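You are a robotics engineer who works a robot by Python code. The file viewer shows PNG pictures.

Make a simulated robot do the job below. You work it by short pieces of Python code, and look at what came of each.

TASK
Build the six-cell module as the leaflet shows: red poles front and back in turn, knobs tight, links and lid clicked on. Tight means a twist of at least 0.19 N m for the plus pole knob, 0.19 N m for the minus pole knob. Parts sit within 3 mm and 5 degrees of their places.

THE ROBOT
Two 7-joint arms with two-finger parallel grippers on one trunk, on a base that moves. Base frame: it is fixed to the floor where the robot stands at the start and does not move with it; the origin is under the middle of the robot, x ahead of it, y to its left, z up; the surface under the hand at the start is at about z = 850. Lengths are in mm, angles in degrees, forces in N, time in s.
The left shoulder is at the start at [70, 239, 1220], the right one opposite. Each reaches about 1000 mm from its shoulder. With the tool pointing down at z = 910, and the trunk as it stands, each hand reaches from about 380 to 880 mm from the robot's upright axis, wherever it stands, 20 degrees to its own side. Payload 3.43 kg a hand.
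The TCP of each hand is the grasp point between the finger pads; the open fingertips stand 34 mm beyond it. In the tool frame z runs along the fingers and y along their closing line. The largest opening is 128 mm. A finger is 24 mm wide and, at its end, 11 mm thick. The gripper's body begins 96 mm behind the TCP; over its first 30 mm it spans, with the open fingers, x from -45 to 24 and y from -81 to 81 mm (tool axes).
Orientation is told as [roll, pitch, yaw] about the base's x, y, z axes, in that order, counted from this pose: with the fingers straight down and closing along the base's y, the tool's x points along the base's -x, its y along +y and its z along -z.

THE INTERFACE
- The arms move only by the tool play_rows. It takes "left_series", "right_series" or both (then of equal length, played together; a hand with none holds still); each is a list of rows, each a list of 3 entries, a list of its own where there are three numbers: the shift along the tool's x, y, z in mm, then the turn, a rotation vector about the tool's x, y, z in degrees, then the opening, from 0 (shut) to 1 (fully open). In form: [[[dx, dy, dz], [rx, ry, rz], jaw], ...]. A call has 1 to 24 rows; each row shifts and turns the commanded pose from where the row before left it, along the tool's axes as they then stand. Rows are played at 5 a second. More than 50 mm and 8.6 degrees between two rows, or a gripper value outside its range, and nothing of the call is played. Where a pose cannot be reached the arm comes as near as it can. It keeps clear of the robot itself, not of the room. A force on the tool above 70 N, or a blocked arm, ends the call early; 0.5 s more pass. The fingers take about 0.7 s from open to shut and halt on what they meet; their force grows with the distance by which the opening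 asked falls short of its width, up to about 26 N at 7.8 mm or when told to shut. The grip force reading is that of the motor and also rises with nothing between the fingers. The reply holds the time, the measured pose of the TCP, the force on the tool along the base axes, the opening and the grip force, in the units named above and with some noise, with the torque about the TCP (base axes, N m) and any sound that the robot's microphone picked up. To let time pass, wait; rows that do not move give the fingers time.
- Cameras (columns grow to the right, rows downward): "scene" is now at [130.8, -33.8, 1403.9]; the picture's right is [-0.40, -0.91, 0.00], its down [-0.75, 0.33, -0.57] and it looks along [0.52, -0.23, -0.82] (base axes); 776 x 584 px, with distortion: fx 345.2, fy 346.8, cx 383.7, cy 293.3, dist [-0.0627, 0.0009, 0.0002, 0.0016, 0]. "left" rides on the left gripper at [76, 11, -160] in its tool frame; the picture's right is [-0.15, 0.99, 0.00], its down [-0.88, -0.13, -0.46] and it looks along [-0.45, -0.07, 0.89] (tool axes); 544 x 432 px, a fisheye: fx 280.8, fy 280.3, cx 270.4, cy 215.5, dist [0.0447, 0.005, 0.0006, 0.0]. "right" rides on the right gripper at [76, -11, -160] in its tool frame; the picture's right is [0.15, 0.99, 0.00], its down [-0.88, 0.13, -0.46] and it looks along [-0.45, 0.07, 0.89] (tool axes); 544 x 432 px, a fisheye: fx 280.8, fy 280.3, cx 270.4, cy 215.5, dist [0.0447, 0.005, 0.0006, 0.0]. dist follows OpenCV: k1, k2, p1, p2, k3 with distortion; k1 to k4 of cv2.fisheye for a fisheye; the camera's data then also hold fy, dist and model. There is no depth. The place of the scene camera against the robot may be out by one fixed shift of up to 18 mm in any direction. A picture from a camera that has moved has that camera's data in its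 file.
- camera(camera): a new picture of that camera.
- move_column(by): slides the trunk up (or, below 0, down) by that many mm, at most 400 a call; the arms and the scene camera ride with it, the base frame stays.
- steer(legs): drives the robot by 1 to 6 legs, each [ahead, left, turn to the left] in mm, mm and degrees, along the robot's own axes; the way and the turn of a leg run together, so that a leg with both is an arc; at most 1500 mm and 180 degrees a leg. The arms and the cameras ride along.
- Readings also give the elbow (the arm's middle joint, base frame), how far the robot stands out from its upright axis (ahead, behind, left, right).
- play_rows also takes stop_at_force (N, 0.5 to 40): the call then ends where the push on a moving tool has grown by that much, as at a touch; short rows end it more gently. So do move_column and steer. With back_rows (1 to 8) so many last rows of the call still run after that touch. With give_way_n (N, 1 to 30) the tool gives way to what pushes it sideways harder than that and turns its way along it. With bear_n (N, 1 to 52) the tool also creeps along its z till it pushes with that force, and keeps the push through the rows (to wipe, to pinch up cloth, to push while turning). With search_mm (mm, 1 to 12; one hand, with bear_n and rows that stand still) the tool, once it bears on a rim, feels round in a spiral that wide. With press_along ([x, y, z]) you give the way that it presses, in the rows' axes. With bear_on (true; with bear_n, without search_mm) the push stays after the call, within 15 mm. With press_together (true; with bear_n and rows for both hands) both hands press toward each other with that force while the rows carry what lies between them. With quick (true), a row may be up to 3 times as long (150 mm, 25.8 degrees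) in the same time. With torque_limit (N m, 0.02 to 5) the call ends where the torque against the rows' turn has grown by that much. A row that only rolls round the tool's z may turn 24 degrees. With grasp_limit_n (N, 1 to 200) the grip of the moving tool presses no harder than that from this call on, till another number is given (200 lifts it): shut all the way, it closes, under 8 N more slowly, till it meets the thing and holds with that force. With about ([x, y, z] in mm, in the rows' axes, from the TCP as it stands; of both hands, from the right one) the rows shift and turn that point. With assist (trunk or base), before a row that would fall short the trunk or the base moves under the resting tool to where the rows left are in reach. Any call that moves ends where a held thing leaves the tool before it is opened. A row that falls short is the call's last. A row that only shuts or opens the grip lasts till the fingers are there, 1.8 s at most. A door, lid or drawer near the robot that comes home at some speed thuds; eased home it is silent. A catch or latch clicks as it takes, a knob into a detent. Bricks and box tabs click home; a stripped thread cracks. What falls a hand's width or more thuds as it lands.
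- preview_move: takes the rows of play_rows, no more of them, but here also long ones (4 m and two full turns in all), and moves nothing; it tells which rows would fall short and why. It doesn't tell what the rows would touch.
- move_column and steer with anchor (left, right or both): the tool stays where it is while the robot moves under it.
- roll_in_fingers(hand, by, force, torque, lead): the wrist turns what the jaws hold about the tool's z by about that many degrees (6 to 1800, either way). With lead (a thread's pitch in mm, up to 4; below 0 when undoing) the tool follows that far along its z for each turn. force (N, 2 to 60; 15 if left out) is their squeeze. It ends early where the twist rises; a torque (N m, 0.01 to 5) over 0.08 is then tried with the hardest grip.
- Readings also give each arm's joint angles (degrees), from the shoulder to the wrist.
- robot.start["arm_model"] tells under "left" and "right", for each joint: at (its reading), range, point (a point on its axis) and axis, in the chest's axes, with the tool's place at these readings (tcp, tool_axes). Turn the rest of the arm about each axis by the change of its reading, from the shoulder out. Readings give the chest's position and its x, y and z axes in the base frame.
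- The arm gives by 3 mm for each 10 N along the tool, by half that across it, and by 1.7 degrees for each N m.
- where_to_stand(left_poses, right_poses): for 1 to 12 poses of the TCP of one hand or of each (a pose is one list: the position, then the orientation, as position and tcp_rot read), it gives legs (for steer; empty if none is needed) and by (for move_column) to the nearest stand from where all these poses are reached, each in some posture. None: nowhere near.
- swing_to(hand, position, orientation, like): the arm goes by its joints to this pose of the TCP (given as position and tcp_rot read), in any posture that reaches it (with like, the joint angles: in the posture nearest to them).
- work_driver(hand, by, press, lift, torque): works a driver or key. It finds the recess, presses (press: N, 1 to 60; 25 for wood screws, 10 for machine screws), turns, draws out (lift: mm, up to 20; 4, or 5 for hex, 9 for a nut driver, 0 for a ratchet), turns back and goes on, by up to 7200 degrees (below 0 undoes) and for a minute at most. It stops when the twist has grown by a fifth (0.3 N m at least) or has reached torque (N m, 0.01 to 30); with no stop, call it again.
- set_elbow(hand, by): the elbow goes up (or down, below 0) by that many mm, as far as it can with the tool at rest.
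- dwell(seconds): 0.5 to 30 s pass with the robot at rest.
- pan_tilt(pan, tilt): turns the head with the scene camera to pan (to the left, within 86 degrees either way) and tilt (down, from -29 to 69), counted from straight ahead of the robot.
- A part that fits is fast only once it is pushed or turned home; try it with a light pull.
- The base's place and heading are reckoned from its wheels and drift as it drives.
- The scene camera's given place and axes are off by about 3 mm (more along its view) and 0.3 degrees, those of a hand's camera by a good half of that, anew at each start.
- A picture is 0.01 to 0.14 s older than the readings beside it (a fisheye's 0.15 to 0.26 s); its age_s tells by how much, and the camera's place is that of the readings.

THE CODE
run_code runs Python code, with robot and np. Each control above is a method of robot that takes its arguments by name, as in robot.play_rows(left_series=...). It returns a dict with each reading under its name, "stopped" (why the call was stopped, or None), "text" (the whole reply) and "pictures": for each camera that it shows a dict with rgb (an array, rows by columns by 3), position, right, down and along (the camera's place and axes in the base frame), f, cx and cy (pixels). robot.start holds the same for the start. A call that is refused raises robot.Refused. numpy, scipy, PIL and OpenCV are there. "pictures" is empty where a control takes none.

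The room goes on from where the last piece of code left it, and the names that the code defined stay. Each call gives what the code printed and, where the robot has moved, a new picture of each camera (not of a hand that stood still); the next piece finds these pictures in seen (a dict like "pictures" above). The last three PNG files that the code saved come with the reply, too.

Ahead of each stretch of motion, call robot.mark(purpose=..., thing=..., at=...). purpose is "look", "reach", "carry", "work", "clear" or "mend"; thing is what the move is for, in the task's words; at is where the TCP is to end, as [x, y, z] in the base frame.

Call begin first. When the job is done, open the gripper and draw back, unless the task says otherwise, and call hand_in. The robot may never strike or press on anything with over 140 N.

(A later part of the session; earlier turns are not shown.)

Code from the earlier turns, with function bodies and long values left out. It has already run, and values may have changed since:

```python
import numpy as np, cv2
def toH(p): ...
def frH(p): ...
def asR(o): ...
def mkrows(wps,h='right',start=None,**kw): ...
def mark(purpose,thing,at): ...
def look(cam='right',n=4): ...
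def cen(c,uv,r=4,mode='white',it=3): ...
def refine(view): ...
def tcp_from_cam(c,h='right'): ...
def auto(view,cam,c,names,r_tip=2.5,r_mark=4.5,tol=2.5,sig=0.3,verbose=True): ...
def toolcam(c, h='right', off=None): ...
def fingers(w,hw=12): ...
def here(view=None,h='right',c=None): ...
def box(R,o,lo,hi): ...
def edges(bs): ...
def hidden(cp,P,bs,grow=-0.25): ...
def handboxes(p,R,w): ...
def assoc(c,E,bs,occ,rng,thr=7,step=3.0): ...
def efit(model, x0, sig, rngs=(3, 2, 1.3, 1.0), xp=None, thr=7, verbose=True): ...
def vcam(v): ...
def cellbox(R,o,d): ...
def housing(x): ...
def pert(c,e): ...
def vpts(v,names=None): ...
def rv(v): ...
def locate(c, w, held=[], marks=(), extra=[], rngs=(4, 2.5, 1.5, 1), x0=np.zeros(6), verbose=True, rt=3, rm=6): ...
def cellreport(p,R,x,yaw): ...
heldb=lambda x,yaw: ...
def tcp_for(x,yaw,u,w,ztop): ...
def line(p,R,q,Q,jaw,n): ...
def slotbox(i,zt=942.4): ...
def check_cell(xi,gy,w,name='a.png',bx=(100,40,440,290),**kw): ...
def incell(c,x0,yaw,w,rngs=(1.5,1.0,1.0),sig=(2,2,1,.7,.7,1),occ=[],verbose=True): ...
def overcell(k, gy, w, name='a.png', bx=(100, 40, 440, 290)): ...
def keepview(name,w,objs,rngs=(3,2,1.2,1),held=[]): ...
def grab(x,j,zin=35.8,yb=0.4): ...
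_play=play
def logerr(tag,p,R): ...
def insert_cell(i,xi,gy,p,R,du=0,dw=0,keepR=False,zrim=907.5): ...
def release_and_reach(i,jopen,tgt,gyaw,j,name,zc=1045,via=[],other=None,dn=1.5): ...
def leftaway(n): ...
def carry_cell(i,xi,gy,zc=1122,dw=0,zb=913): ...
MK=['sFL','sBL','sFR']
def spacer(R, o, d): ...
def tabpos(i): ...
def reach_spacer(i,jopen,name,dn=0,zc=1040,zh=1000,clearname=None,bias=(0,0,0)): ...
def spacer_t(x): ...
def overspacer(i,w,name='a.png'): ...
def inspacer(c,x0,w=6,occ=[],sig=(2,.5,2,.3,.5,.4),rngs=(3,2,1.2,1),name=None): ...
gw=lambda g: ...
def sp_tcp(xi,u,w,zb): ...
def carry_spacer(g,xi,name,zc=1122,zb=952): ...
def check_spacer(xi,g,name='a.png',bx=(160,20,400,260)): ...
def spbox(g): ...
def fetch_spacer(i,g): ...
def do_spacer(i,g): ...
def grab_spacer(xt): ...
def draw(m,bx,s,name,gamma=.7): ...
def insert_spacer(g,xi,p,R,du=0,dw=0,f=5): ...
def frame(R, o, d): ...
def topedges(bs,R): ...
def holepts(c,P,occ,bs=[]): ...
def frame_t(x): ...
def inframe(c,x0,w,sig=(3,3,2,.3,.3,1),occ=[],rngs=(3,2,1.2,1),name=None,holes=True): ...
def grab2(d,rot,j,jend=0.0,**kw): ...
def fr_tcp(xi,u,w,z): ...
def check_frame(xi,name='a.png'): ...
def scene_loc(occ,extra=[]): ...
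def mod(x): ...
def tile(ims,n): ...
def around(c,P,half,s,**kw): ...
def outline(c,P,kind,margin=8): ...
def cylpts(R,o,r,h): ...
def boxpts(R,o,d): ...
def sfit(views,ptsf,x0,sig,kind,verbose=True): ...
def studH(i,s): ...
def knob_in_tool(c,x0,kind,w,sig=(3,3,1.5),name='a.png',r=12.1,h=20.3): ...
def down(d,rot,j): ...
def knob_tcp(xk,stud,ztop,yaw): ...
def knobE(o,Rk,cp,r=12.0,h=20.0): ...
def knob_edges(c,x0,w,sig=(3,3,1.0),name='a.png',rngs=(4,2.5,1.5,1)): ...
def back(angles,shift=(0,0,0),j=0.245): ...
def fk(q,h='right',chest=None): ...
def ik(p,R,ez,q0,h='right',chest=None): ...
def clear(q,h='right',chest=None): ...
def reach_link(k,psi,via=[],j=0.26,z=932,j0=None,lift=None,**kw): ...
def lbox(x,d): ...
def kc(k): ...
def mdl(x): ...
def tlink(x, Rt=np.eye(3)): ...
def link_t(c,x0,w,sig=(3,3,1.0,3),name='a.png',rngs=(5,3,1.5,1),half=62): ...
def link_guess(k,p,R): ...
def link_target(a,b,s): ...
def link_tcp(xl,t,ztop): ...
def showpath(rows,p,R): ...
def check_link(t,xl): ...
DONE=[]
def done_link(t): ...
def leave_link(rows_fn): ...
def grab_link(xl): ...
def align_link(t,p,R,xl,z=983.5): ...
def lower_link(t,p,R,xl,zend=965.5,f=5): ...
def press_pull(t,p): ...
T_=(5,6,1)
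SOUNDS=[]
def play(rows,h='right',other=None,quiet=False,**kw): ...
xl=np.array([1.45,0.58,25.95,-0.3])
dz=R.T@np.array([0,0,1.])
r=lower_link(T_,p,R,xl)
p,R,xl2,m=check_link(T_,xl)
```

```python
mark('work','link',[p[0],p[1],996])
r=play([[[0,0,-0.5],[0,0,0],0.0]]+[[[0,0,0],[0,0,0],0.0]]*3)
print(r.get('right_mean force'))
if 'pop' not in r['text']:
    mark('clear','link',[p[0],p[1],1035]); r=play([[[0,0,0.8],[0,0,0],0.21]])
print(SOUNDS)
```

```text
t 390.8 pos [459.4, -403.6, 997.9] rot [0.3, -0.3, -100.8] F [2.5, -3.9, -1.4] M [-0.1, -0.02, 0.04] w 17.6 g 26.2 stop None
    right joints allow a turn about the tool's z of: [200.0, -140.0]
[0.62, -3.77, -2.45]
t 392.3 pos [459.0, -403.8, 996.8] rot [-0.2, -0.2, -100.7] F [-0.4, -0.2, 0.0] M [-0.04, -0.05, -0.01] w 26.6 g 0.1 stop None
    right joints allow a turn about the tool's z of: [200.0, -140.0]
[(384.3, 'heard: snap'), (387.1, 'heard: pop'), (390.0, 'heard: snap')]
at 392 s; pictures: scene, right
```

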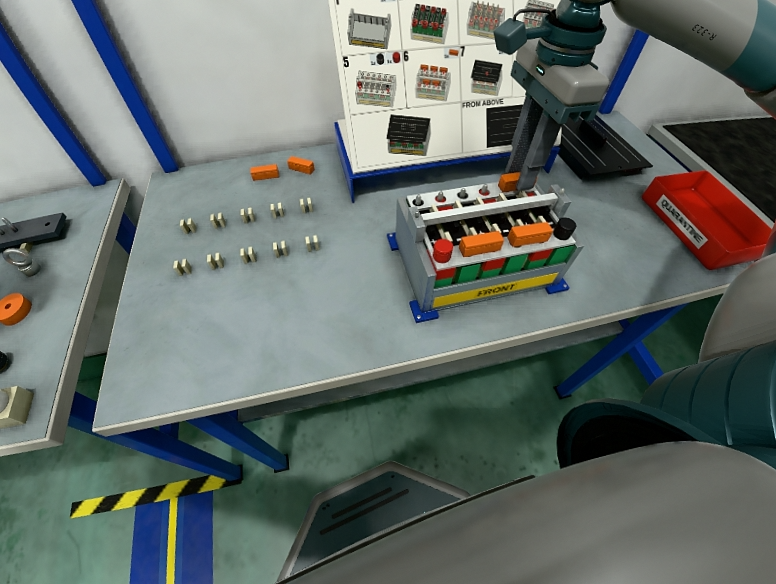

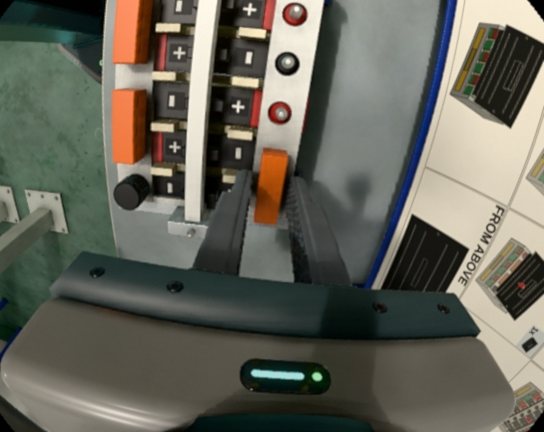

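```python
done_link(T_)
def hop_to_link(t,z=1010.,zup=1022.):
    p0,R0_=here(); c=look(); p0,R0_,m=locate(c,27,[],MK,extra=DONE,verbose=False)
    q,Q=link_tcp(np.array([-0.2,0.55,26.0,-0.3]),t,z-26)
    wps=[(np.array([p0[0],p0[1],zup+4]),R0_,0.21,18),(np.array([q[0],q[1],zup+4]),Q,0.21,14),(q,Q,0.21,0)]
    rows=mkrows(wps,start=(p0,R0_)); showpath(rows,p0,R0_); return rows,q
def see_link(t,w=27):
    c=look(); p,R,m=locate(c,w,[],MK,extra=DONE); cen_,hd=link_target(*t)
    x0=np.r_[R.T@(frH([cen_[0],cen_[1],969.8])-p),0]; print(p.round(1),x0.round(2))
    return link_t(c,x0,w,sig=(2,2,.7,2)),p,R
T_=(4,5,-1)
rows,q=hop_to_link(T_)
mark('mend','link',[q[0],q[1],996])
r=play(rows)
xl,p,R=see_link(T_)
```

```text
[  55.  -73. 1008.] -101.0 0.21 | [  42.  -69. 1026.] -101.0 0.21 | [   6.  -57. 1026.] -101.0 0.21 | [ -29.  -45. 1026.] -101.0 0.21 | [ -52.  -37. 1022.] -101.0 0.21 | [ -55.  -36. 1010.] -101.0 0.21 | 
t 394.0 pos [358.5, -347.8, 1013.0] rot [0.0, -0.4, -101.3] F [0.9, -0.3, 0.4] M [0.02, -0.01, 0.0] w 26.6 g 0.1 stop None
    right joints allow a turn about the tool's z of: [180.0, -160.0]
n 1349 mad px 0.23 x [ 0.3  -0.56 -2.26  0.24 -0.03 -0.03] sd [0.19 0.23 0.12 0.05 0.04 0.03]
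[ 357.4 -348.1 1012.6] [-0.3   0.54 42.8   0.  ]
n 78 mad px 0.19 x [-0.27  0.61 41.93  0.66] sd [0.22 0.08 0.57 0.27]
at 394 s; pictures: scene, right, a.png
```

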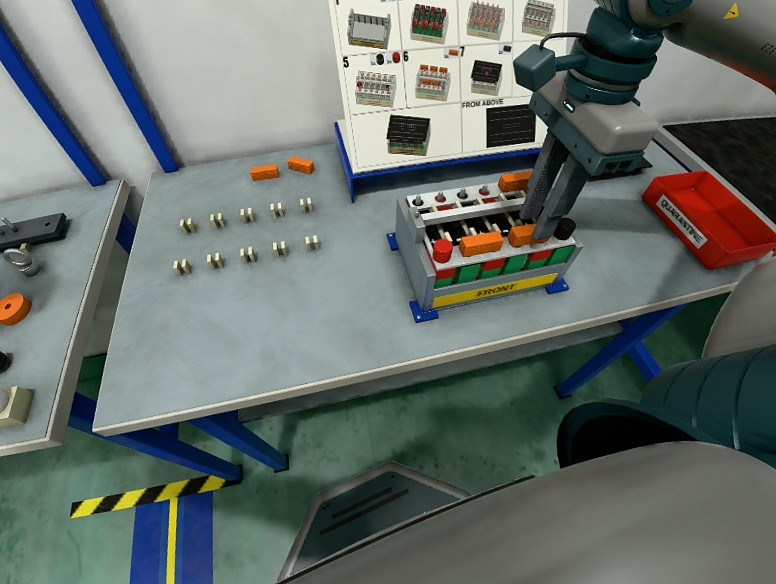

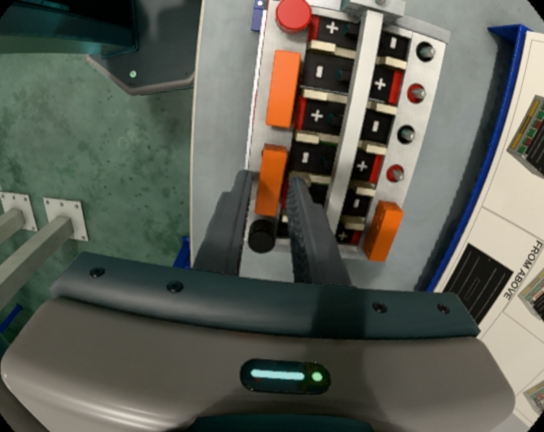

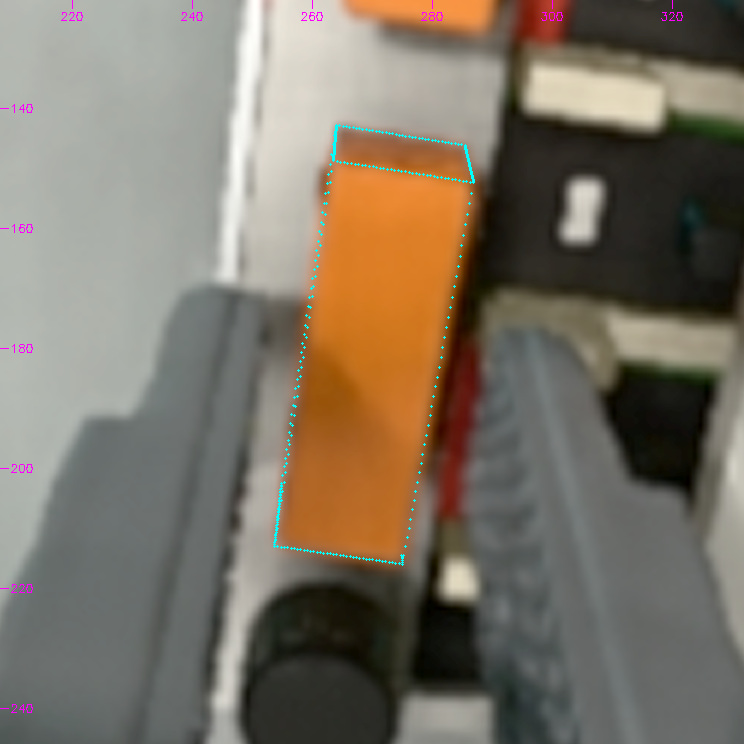

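```python
def regrip(xl):
    d=np.array([0,xl[1]-0.55,xl[2]-26.0])
    r=play([[(d*[1,1,.6]).tolist(),[0,0,xl[3]+0.3],0.21],[[0,0,d[2]*.4],[0,0,0],0.19],[[0,0,0],[0,0,0],0.0]]); return r
r=regrip(xl)
p,R,xl2,m=check_link(T_,np.array([-0.27,0.55,26,-0.3]))
```

```text
t 395.5 pos [357.7, -347.7, 998.1] rot [0.3, -0.6, -102.2] F [0.5, 0.3, 1.0] M [0.04, -0.02, 0.03] w 17.2 g 25.6 stop None
    right joints allow a turn about the tool's z of: [180.0, -160.0]
n 35 mad px 0.2 x [-1.34  0.77 25.17 -0.62] sd [0.24 0.19 0.6  0.46]
n 1279 mad px 0.22 x [-0.08 -0.4   0.98  0.12  0.09  0.05] sd [0.16 0.2  0.11 0.05 0.04 0.03]
tcp [ 357.1 -347.7  995.1] [   0.13   -0.54 -102.28]
link top in H [-54.91 -36.65 969.94] off [-0.13 -0.6 ] yaw off -0.54
at 395 s; pictures: scene, right, a.png, b.png
```

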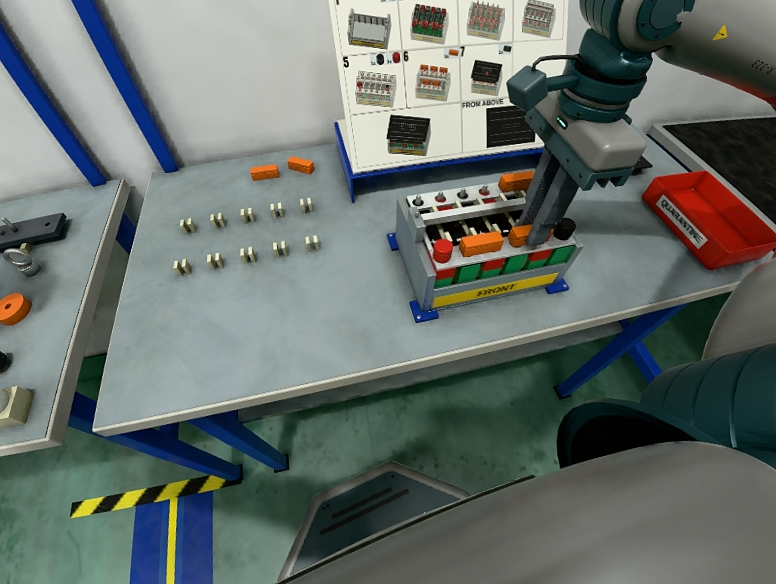

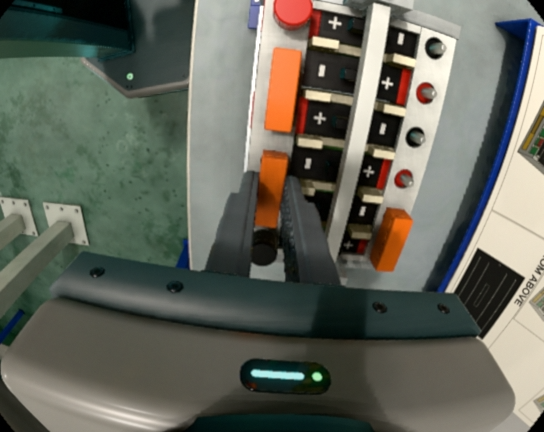

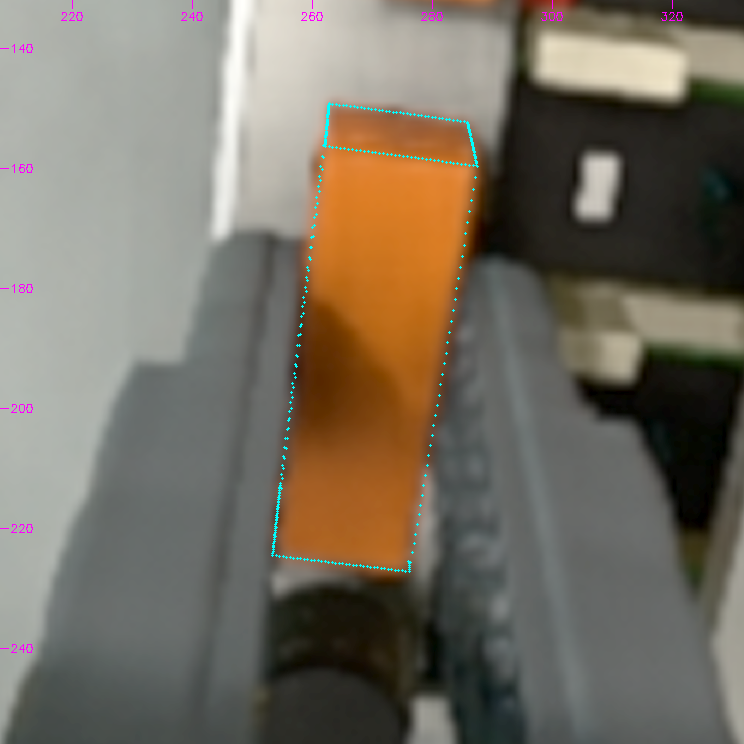

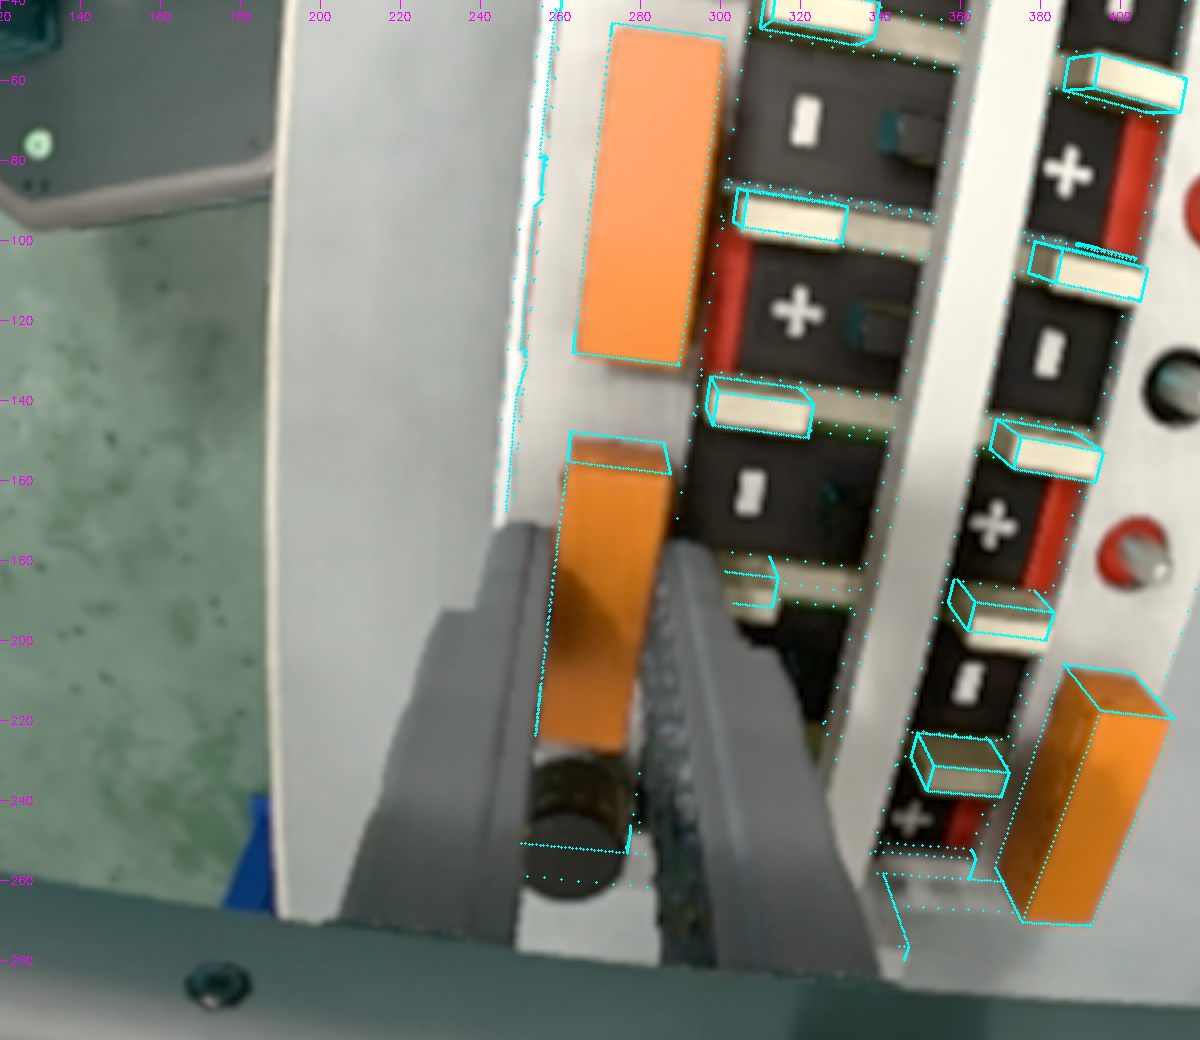

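```python
xl=xl2.copy(); xl[1]=0.55; xl[3]=-0.3
r=play([[[0,0,-1.5],[0,0,0],0.0]]+[[[0,0,0],[0,0,0],0.0]]*3)
print(r.get('right_mean force'))
p,R,xl2,m=check_link(T_,xl)
```

```text
t 396.3 pos [357.1, -347.0, 998.8] rot [0.3, -0.6, -102.2] F [0.1, -0.1, -1.3] M [0.0, 0.01, -0.05] w 17.2 g 25.1 stop None
    right joints allow a turn about the tool's z of: [180.0, -160.0]
[-0.03, -0.01, -0.39]
n 33 mad px 0.15 x [-1.26  0.64 24.6  -0.3 ] sd [0.25 0.21 0.59 0.52]
n 1279 mad px 0.22 x [-0.1  -0.29  0.61  0.06  0.15 -0.1 ] sd [0.17 0.2  0.11 0.05 0.04 0.03]
tcp [ 357.2 -347.5  997.5] [   0.14   -0.54 -102.35]
link top in H [-54.99 -36.28 972.9 ] off [-0.2  -0.22] yaw off -0.93
at 396 s; pictures: scene, a.png, b.png
```

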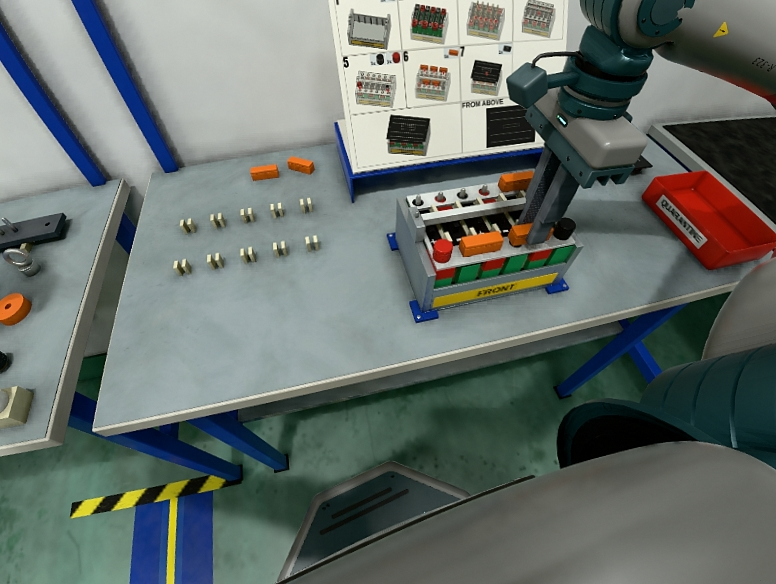

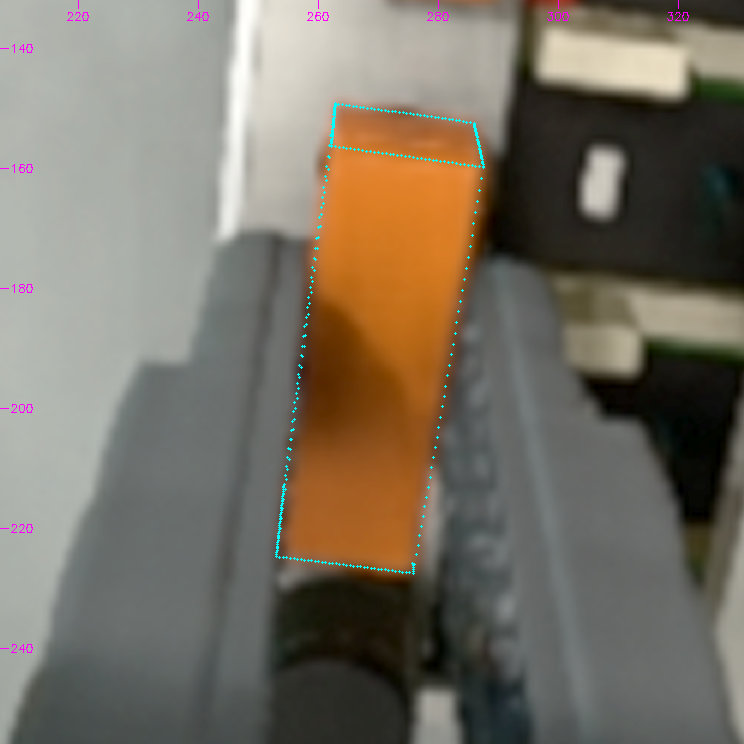

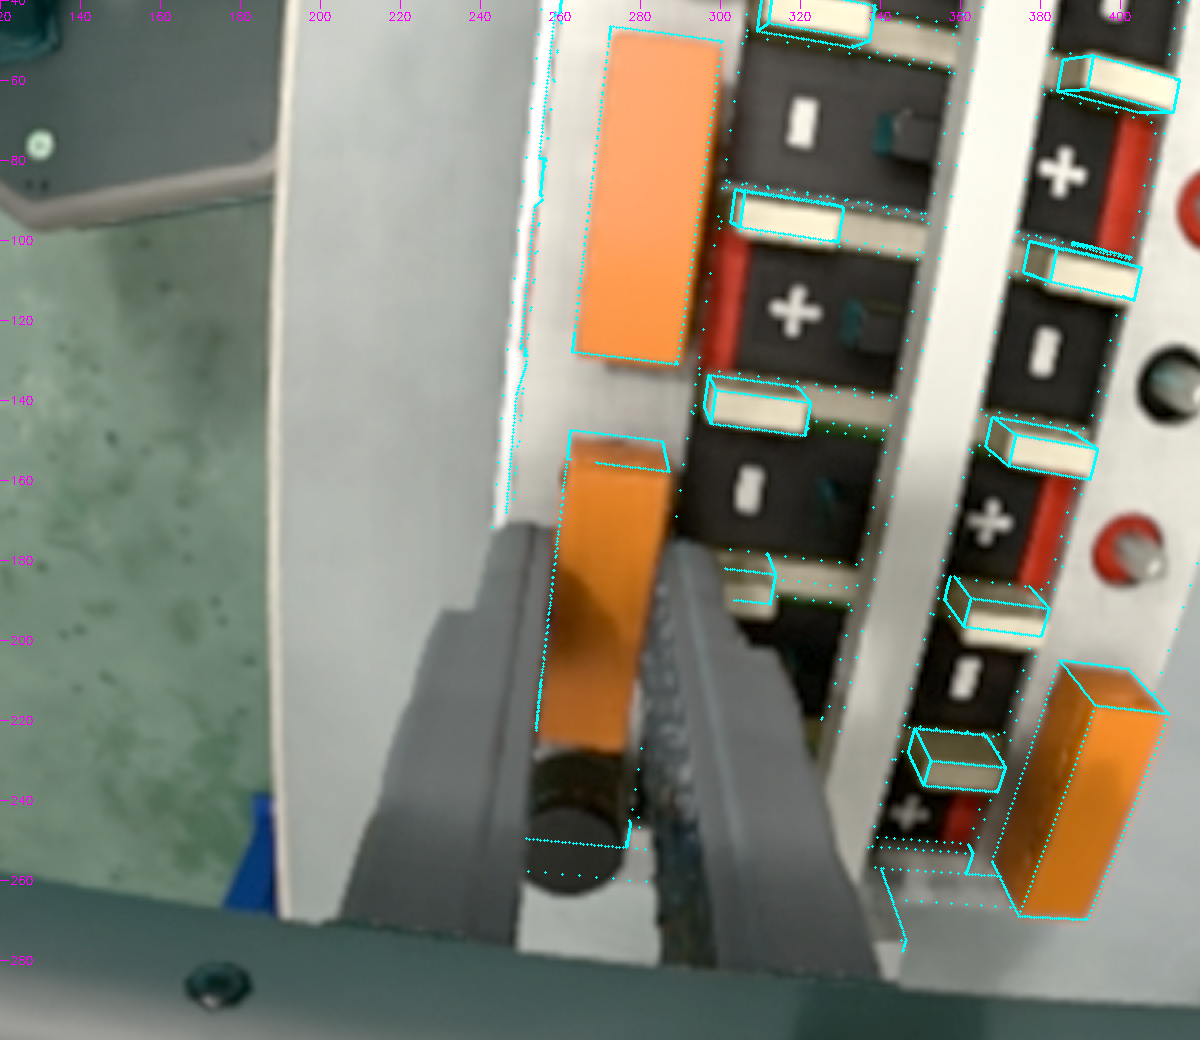

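```python
def relatch(t,xl,up):
    global p,R,m
    mark('mend','link',[p[0],p[1],997])
    dz=R.T@np.array([0,0,1.])
    play([[(dz*up/2).tolist(),[0,0,0],0.0]]*2)
    p,R,xl2,m=check_link(t,xl)
    r=lower_link(t,p,R,xl)
    p,R,xl2,m=check_link(t,xl); return r
del DONE[1]
xl=np.array([-1.3,0.55,25.0,-0.3])
r=relatch(T_,xl,10.5)
```

```text
t 397.3 pos [356.9, -346.9, 1008.6] rot [0.2, -0.6, -102.2] F [-0.1, -0.3, -0.2] M [0.02, -0.01, 0.01] w 17.2 g 25.7 stop None
    right joints allow a turn about the tool's z of: [180.0, -160.0]
n 34 mad px 0.19 x [-1.16  0.61 24.19 -0.52] sd [0.28 0.18 0.56 0.48]
n 1228 mad px 0.22 x [ 0.15 -0.38  0.36  0.07  0.14  0.01] sd [0.18 0.23 0.12 0.05 0.04 0.03]
tcp [ 357.3 -347.2 1006.8] [   0.09   -0.52 -102.34]
link top in H [-55.02 -35.88 982.64] off [-0.24  0.18] yaw off -0.7
t 399.4 pos [356.7, -347.3, 993.3] rot [-0.2, -0.1, -101.1] F [1.0, -1.3, -0.2] M [-0.17, 0.01, 0.02] w 17.2 g 25.8 stop stopped in row 7 (right hand): the force on the tool changed by as much as was asked; the commanded pose now lies on the row's line, as far along as the tool got
    right joints allow a turn about the tool's z of: [180.0, -160.0] | heard: snap | stopped in row 7 (right hand): the force on the tool changed by as much as was asked; the commanded pose now lies on the row's line, as far along as the tool got
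n 36 mad px 0.22 x [-1.15  0.57 24.54 -0.49] sd [0.23 0.2  0.58 0.51]
n 1332 mad px 0.24 x [ 0.26 -0.35  0.35  0.06  0.07  0.06] sd [0.16 0.19 0.11 0.05 0.04 0.03]
tcp [ 357.4 -347.9  993.7] [  -0.35   -0.07 -101.15]
link top in H [-55.03 -36.38 969.21] off [-0.25 -0.33] yaw off 0.46
at 399 s; pictures: scene, right, a.png, b.png
```

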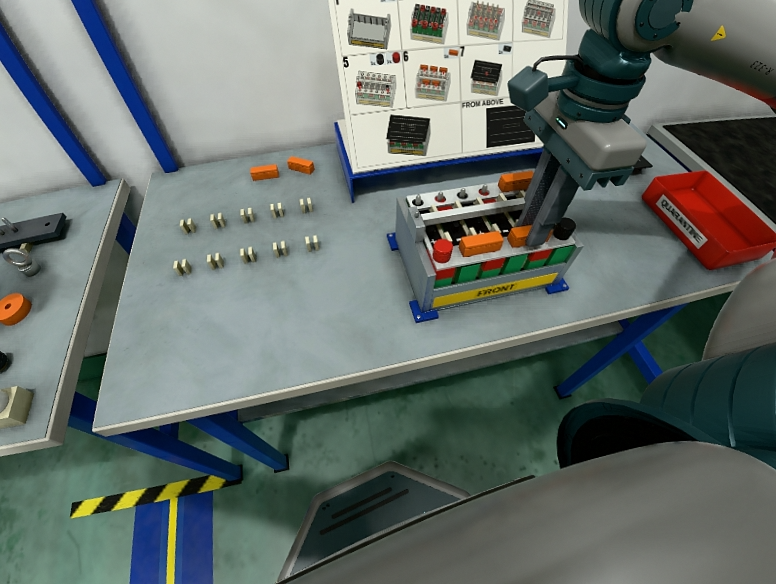

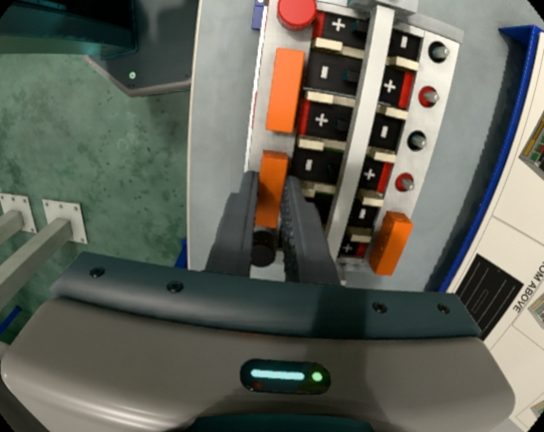

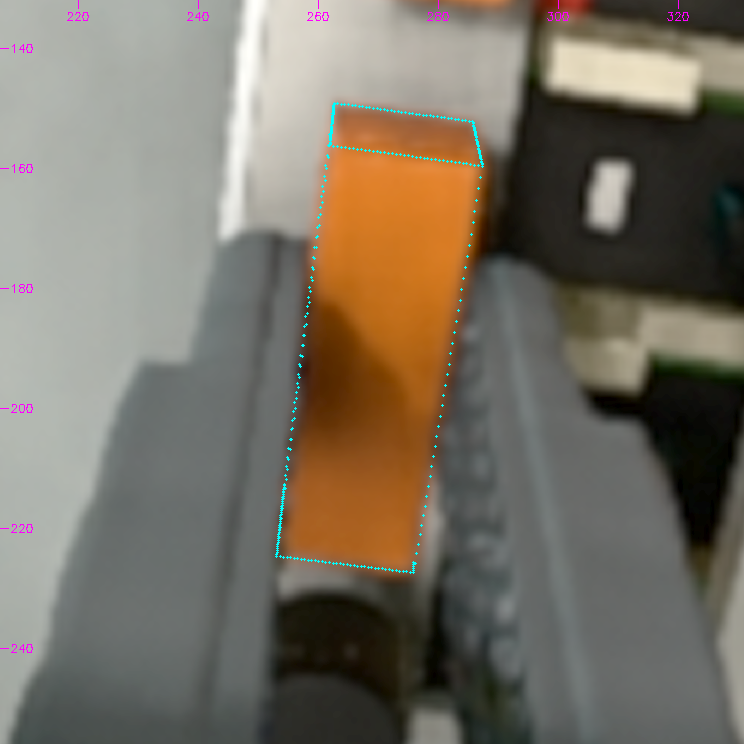

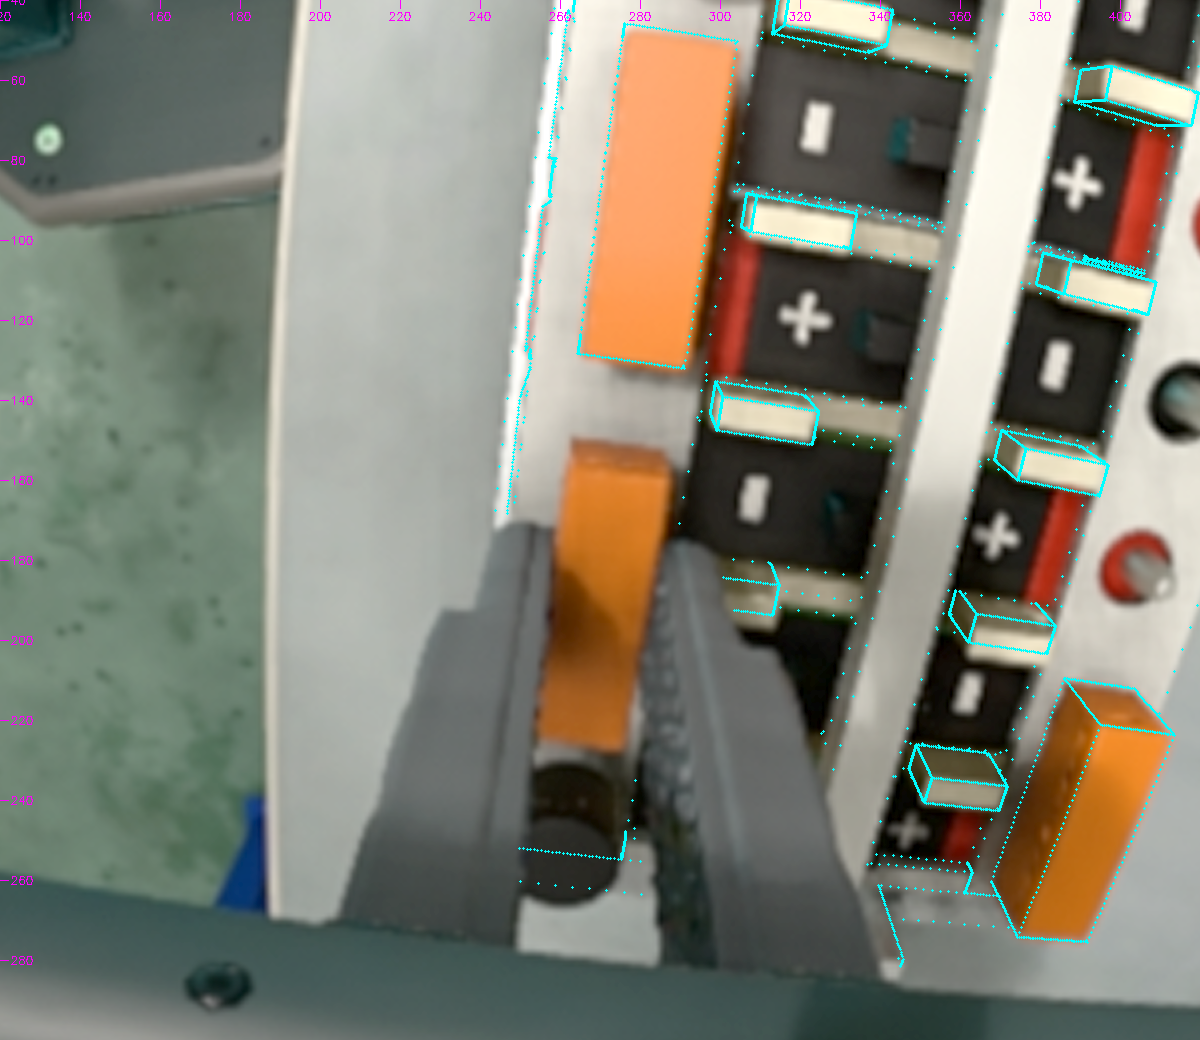

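```python
def light_pull(r,p,k=2.8,f=2.3):
    mark('work','link',[p[0],p[1],p[2]])
    up=max(0.2,(r['right_wrist_force'][2]+f)/k)
    r=play([[[0,0,-up],[0,0,0],0.0]]+[[[0,0,0],[0,0,0],0.0]]*3); print('up',round(up,2),'mean',r.get('right_mean force')); return r
def let_go(p):
    mark('clear','link',[p[0],p[1],1025]); return play([[[0,0,0.7],[0,0,0],0.21]])
r=light_pull(r,p)
p1,R1_,xl2,m=check_link(T_,xl)
```

```text
t 400.3 pos [356.7, -347.3, 993.3] rot [-0.1, 0.0, -101.1] F [-1.9, -0.3, -4.7] M [-0.11, -0.02, -0.01] w 17.2 g 26.1 stop None
    right joints allow a turn about the tool's z of: [180.0, -160.0]
up 0.75 mean [-0.52, -0.78, -3.17]
n 36 mad px 0.22 x [-1.13  0.64 24.51 -0.71] sd [0.23 0.19 0.58 0.48]
n 1328 mad px 0.23 x [ 0.23 -0.47  0.32  0.08  0.07  0.04] sd [0.16 0.19 0.11 0.05 0.04 0.03]
tcp [ 357.3 -347.9  993.8] [  -0.28   -0.06 -101.17]
link top in H [-54.99 -36.36 969.31] off [-0.21 -0.3 ] yaw off 0.66
at 400 s; pictures: scene, a.png, b.png
```

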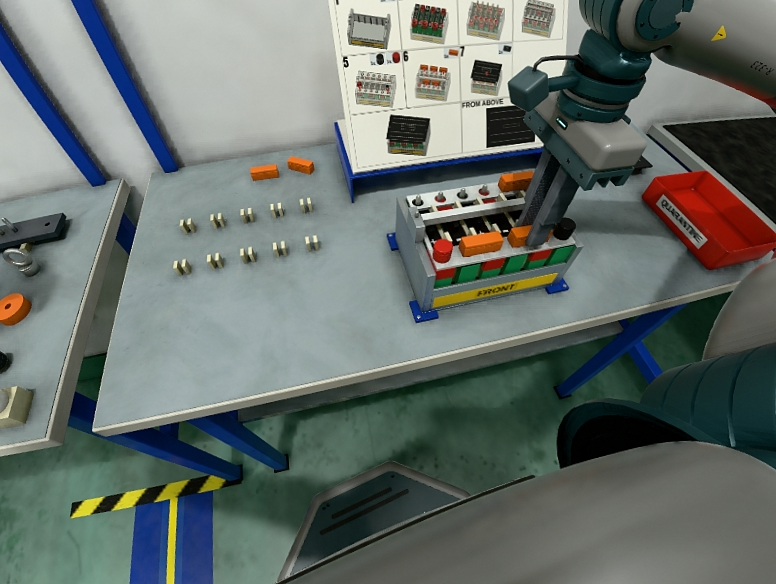

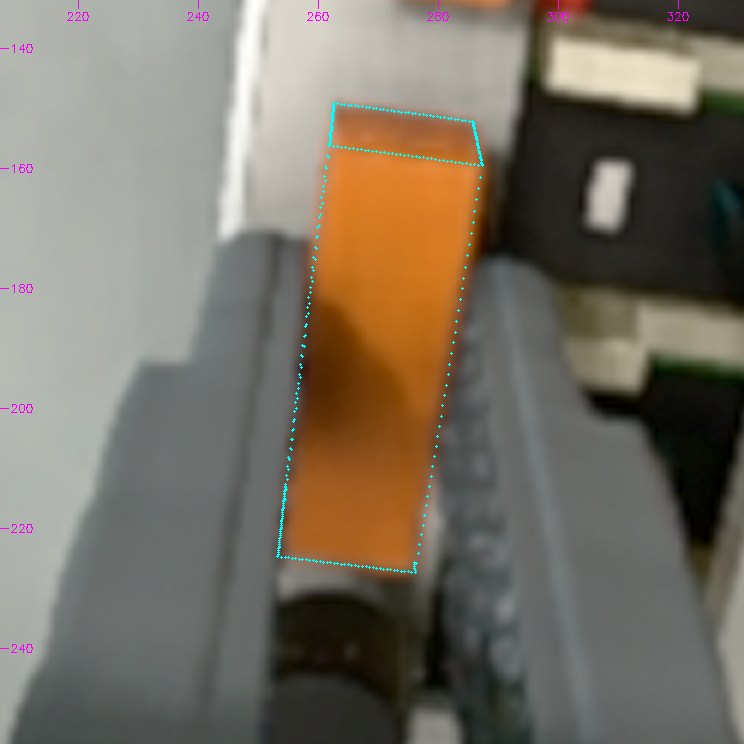

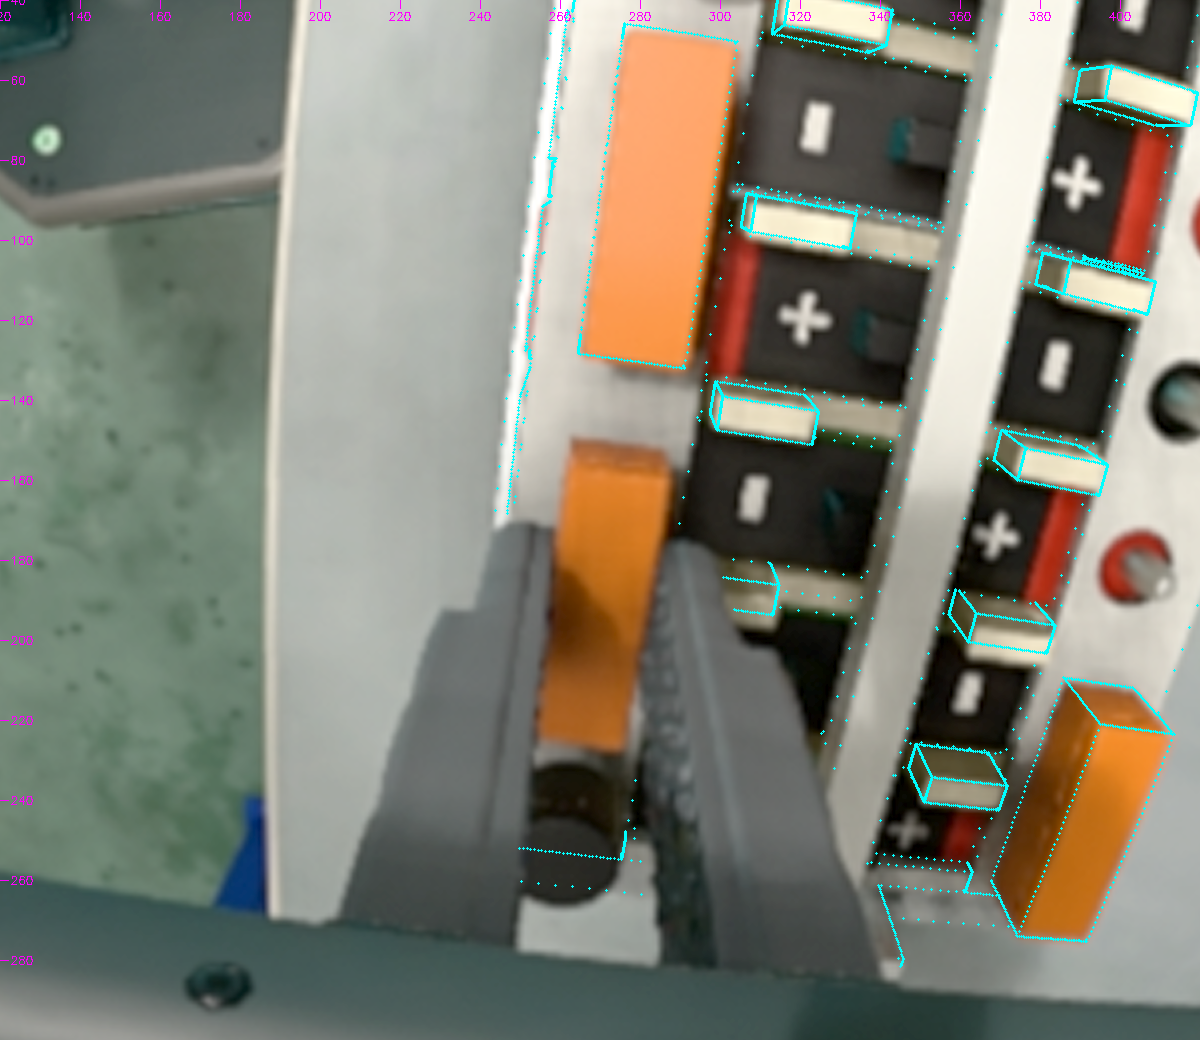

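```python
def let_go(p,dn=1.6):
    mark('clear','link',[p[0],p[1],1025]); return play([[[0,0,dn],[0,0,0],0.0],[[0,0,0],[0,0,0],0.21]])
r=let_go(p); print(SOUNDS)
```

```text
t 401.2 pos [357.0, -346.5, 995.0] rot [-0.2, -0.1, -101.1] F [0.5, -1.0, 0.0] M [0.0, 0.01, 0.01] w 27.2 g 0.0 stop None
    right joints allow a turn about the tool's z of: [180.0, -160.0]
[(384.3, 'heard: snap'), (387.1, 'heard: pop'), (390.0, 'heard: snap'), (399.4, 'heard: snap')]
at 401 s; pictures: scene, right
```

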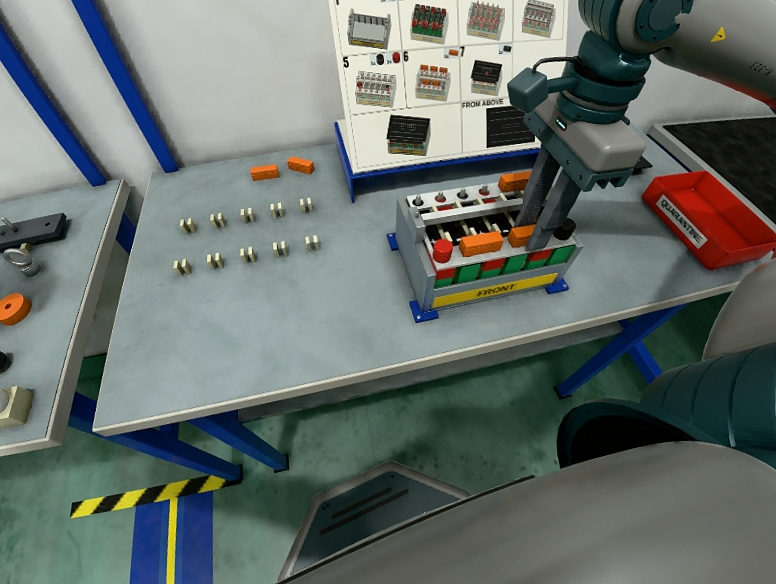

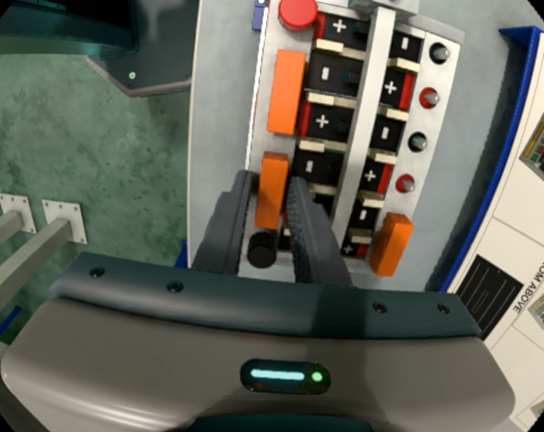

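```python
def look(cam='right',n=4):
    ims=[];cs=[]
    for i in range(n):
        r=robot.camera(camera=cam); c=r['pictures'][cam]; ims.append(c['rgb'].astype(np.float32)); cs.append(c)
        for l in r['text'].split('\n'):
            if 'heard' in l: SOUNDS.append((r.get('time'),l)); print('CAMERA REPLY',l)
    c=dict(cs[-1]); c['rgb']=np.clip(np.mean(ims,0)+.5,0,255).astype(np.uint8)
    for k in ('position','right','down','along'): c[k]=np.mean([x[k] for x in cs],0)
    c['spread']=np.std([x['position'] for x in cs],0)
    return c
print(robot.camera(camera='right')['text'][:600])
done_link(T_)
xl,p,R=see_link(T_); print(toH(p+R@xl[:3]))
```

```text
taken
n 1406 mad px 0.23 x [ 0.37 -0.96  0.46  0.15  0.1   0.07] sd [0.16 0.19 0.11 0.05 0.04 0.03]
[ 356.9 -346.9  993.2] [-1.72  1.47 23.43  0.  ]
n 85 mad px 0.17 x [-1.62  1.16 23.02 -0.3 ] sd [0.21 0.07 0.52 0.24]
[-55.08499512 -35.95242146 970.21494171]
at 401 s; pictures: a.png
```

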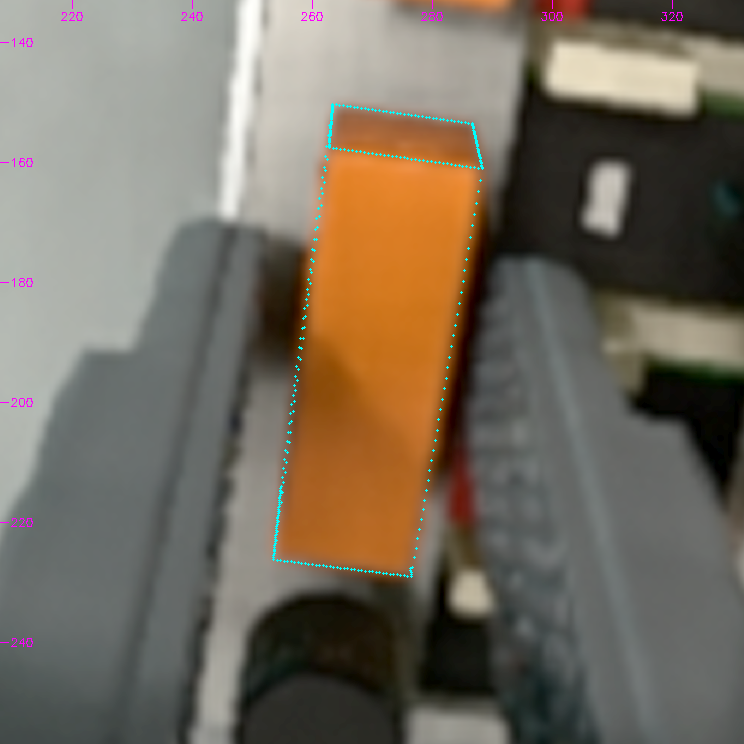

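```python
T_=(2,3,-1)
rows,q=hop_to_link(T_,z=1008,zup=1010)
mark('mend','link',[q[0],q[1],996])
r=play(rows)
xl,p,R=see_link(T_); print(toH(p+R@xl[:3]))
```

```text
[ -56.  -33. 1004.] -101.0 0.21 | [ -56.  -18. 1014.] -101.0 0.21 | [ -56.    9. 1014.] -101.0 0.21 | [ -56.   29. 1014.] -101.0 0.21 | [ -56.   37. 1008.] -101.0 0.21 | 
t 402.6 pos [370.5, -276.4, 1009.8] rot [0.1, 0.4, -101.3] F [-0.1, 0.2, 0.4] M [-0.02, 0.01, 0.01] w 27.2 g 0.1 stop None
    right joints allow a turn about the tool's z of: [170.0, -180.0]
n 897 mad px 0.27 x [-0.59  1.22 -1.53  0.15  0.05  0.09] sd [0.25 0.32 0.15 0.08 0.06 0.04]
{'sFL': [-0.2, -0.3]}
[ 369.9 -279.4 1009.9] [ 1.68  0.07 40.15  0.  ]
n 79 mad px 0.14 x [ 1.62  0.27 39.75 -0.6 ] sd [0.21 0.07 0.59 0.25]
[-55.20471614  36.24961244 970.19779909]
at 403 s; pictures: scene, right, a.png
```

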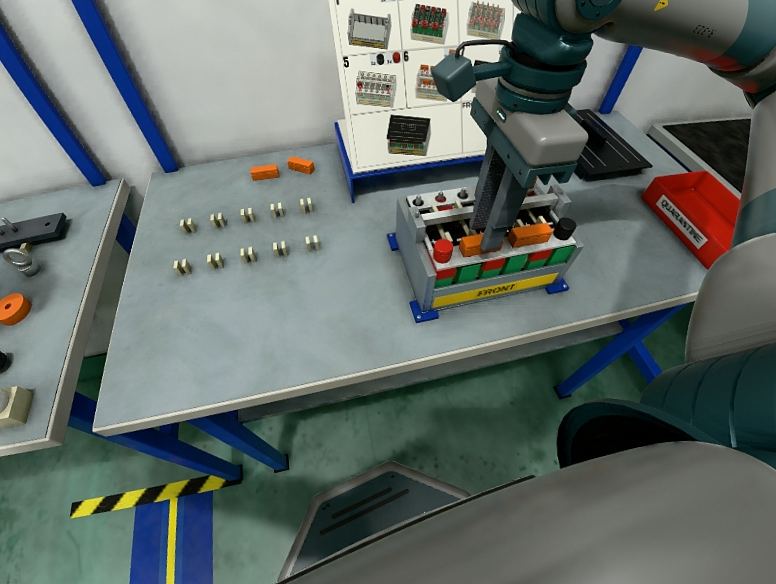

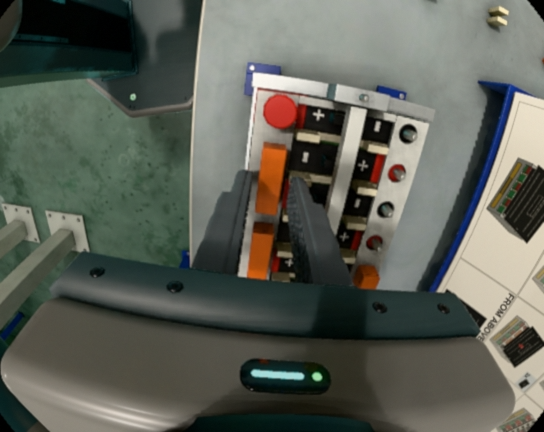

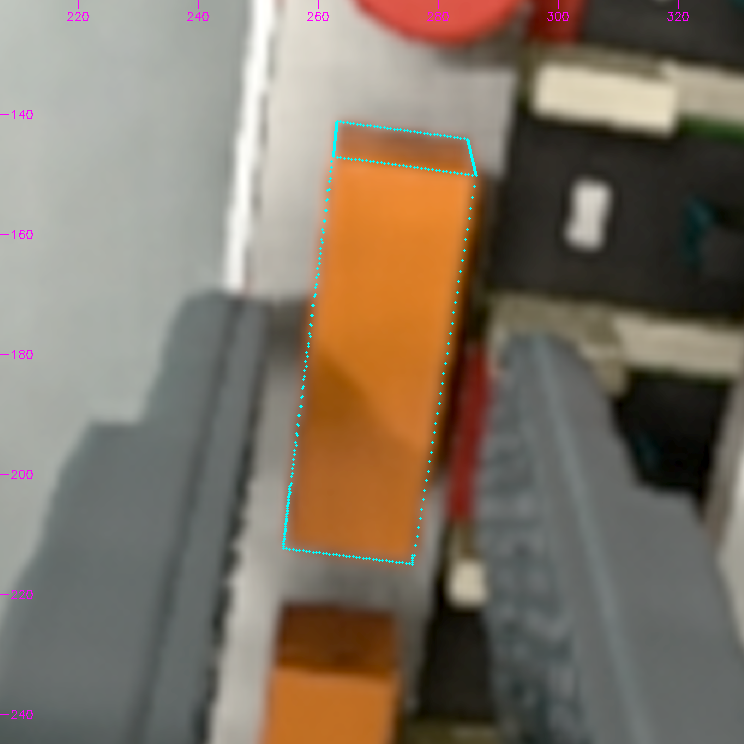

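```python
def regrip(xl):
    d=np.array([xl[0]*.7,xl[1]-0.55,xl[2]-26.0])
    r=play([[(d*[1,1,.6]).tolist(),[0,0,xl[3]+0.3],0.21],[[0,0,d[2]*.4],[0,0,0],0.19],[[0,0,0],[0,0,0],0.0]]); return r
r=regrip(xl)
del DONE[0]
p,R,xl,m=check_link(T_,np.array([0.3,0.55,26,-0.3]))
r=light_pull(r,p,k=3.0,f=2.2)
p,R,xl2,m=check_link(T_,xl)
```

```text
t 403.8 pos [370.8, -276.3, 997.1] rot [0.5, 0.3, -100.7] F [2.4, -0.2, 0.3] M [0.0, -0.08, 0.01] w 17.2 g 25.7 stop None
    right joints allow a turn about the tool's z of: [170.0, -180.0]
n 36 mad px 0.11 x [-1.15  0.58 25.51 -0.69] sd [0.22 0.19 0.6  0.47]
n 819 mad px 0.27 x [-0.06 -0.78 -0.08  0.11  0.16  0.09] sd [0.23 0.3  0.14 0.08 0.06 0.04]
{'sFL': [-0.3, -0.6], 'sBL': [0.3, -1.2]}
tcp [ 369.9 -276.8  995.1] [   0.34    0.22 -100.67]
link top in H [-55.13  36.04 969.59] off [ 0.28 -0.27] yaw off 0.66
t 404.7 pos [370.9, -276.2, 997.1] rot [0.4, 0.3, -100.7] F [-0.3, -2.6, 0.7] M [-0.06, -0.04, 0.01] w 17.2 g 26.0 stop None
    right joints allow a turn about the tool's z of: [170.0, -180.0]
up 0.83 mean [0.8, -1.93, -0.17]
n 36 mad px 0.13 x [-1.14  0.61 25.32 -0.86] sd [0.22 0.18 0.6  0.45]
n 818 mad px 0.26 x [-0.17 -0.78 -0.08  0.1   0.15  0.09] sd [0.23 0.3  0.13 0.08 0.06 0.04]
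{'sFL': [-0.2, -0.7], 'sBL': [0.4, -1.0]}
tcp [ 370.  -276.7  995.1] [   0.29    0.18 -100.66]
link top in H [-55.08  36.07 969.82] off [ 0.33 -0.25] yaw off 0.84
at 405 s; pictures: scene, right, a.png, b.png
```

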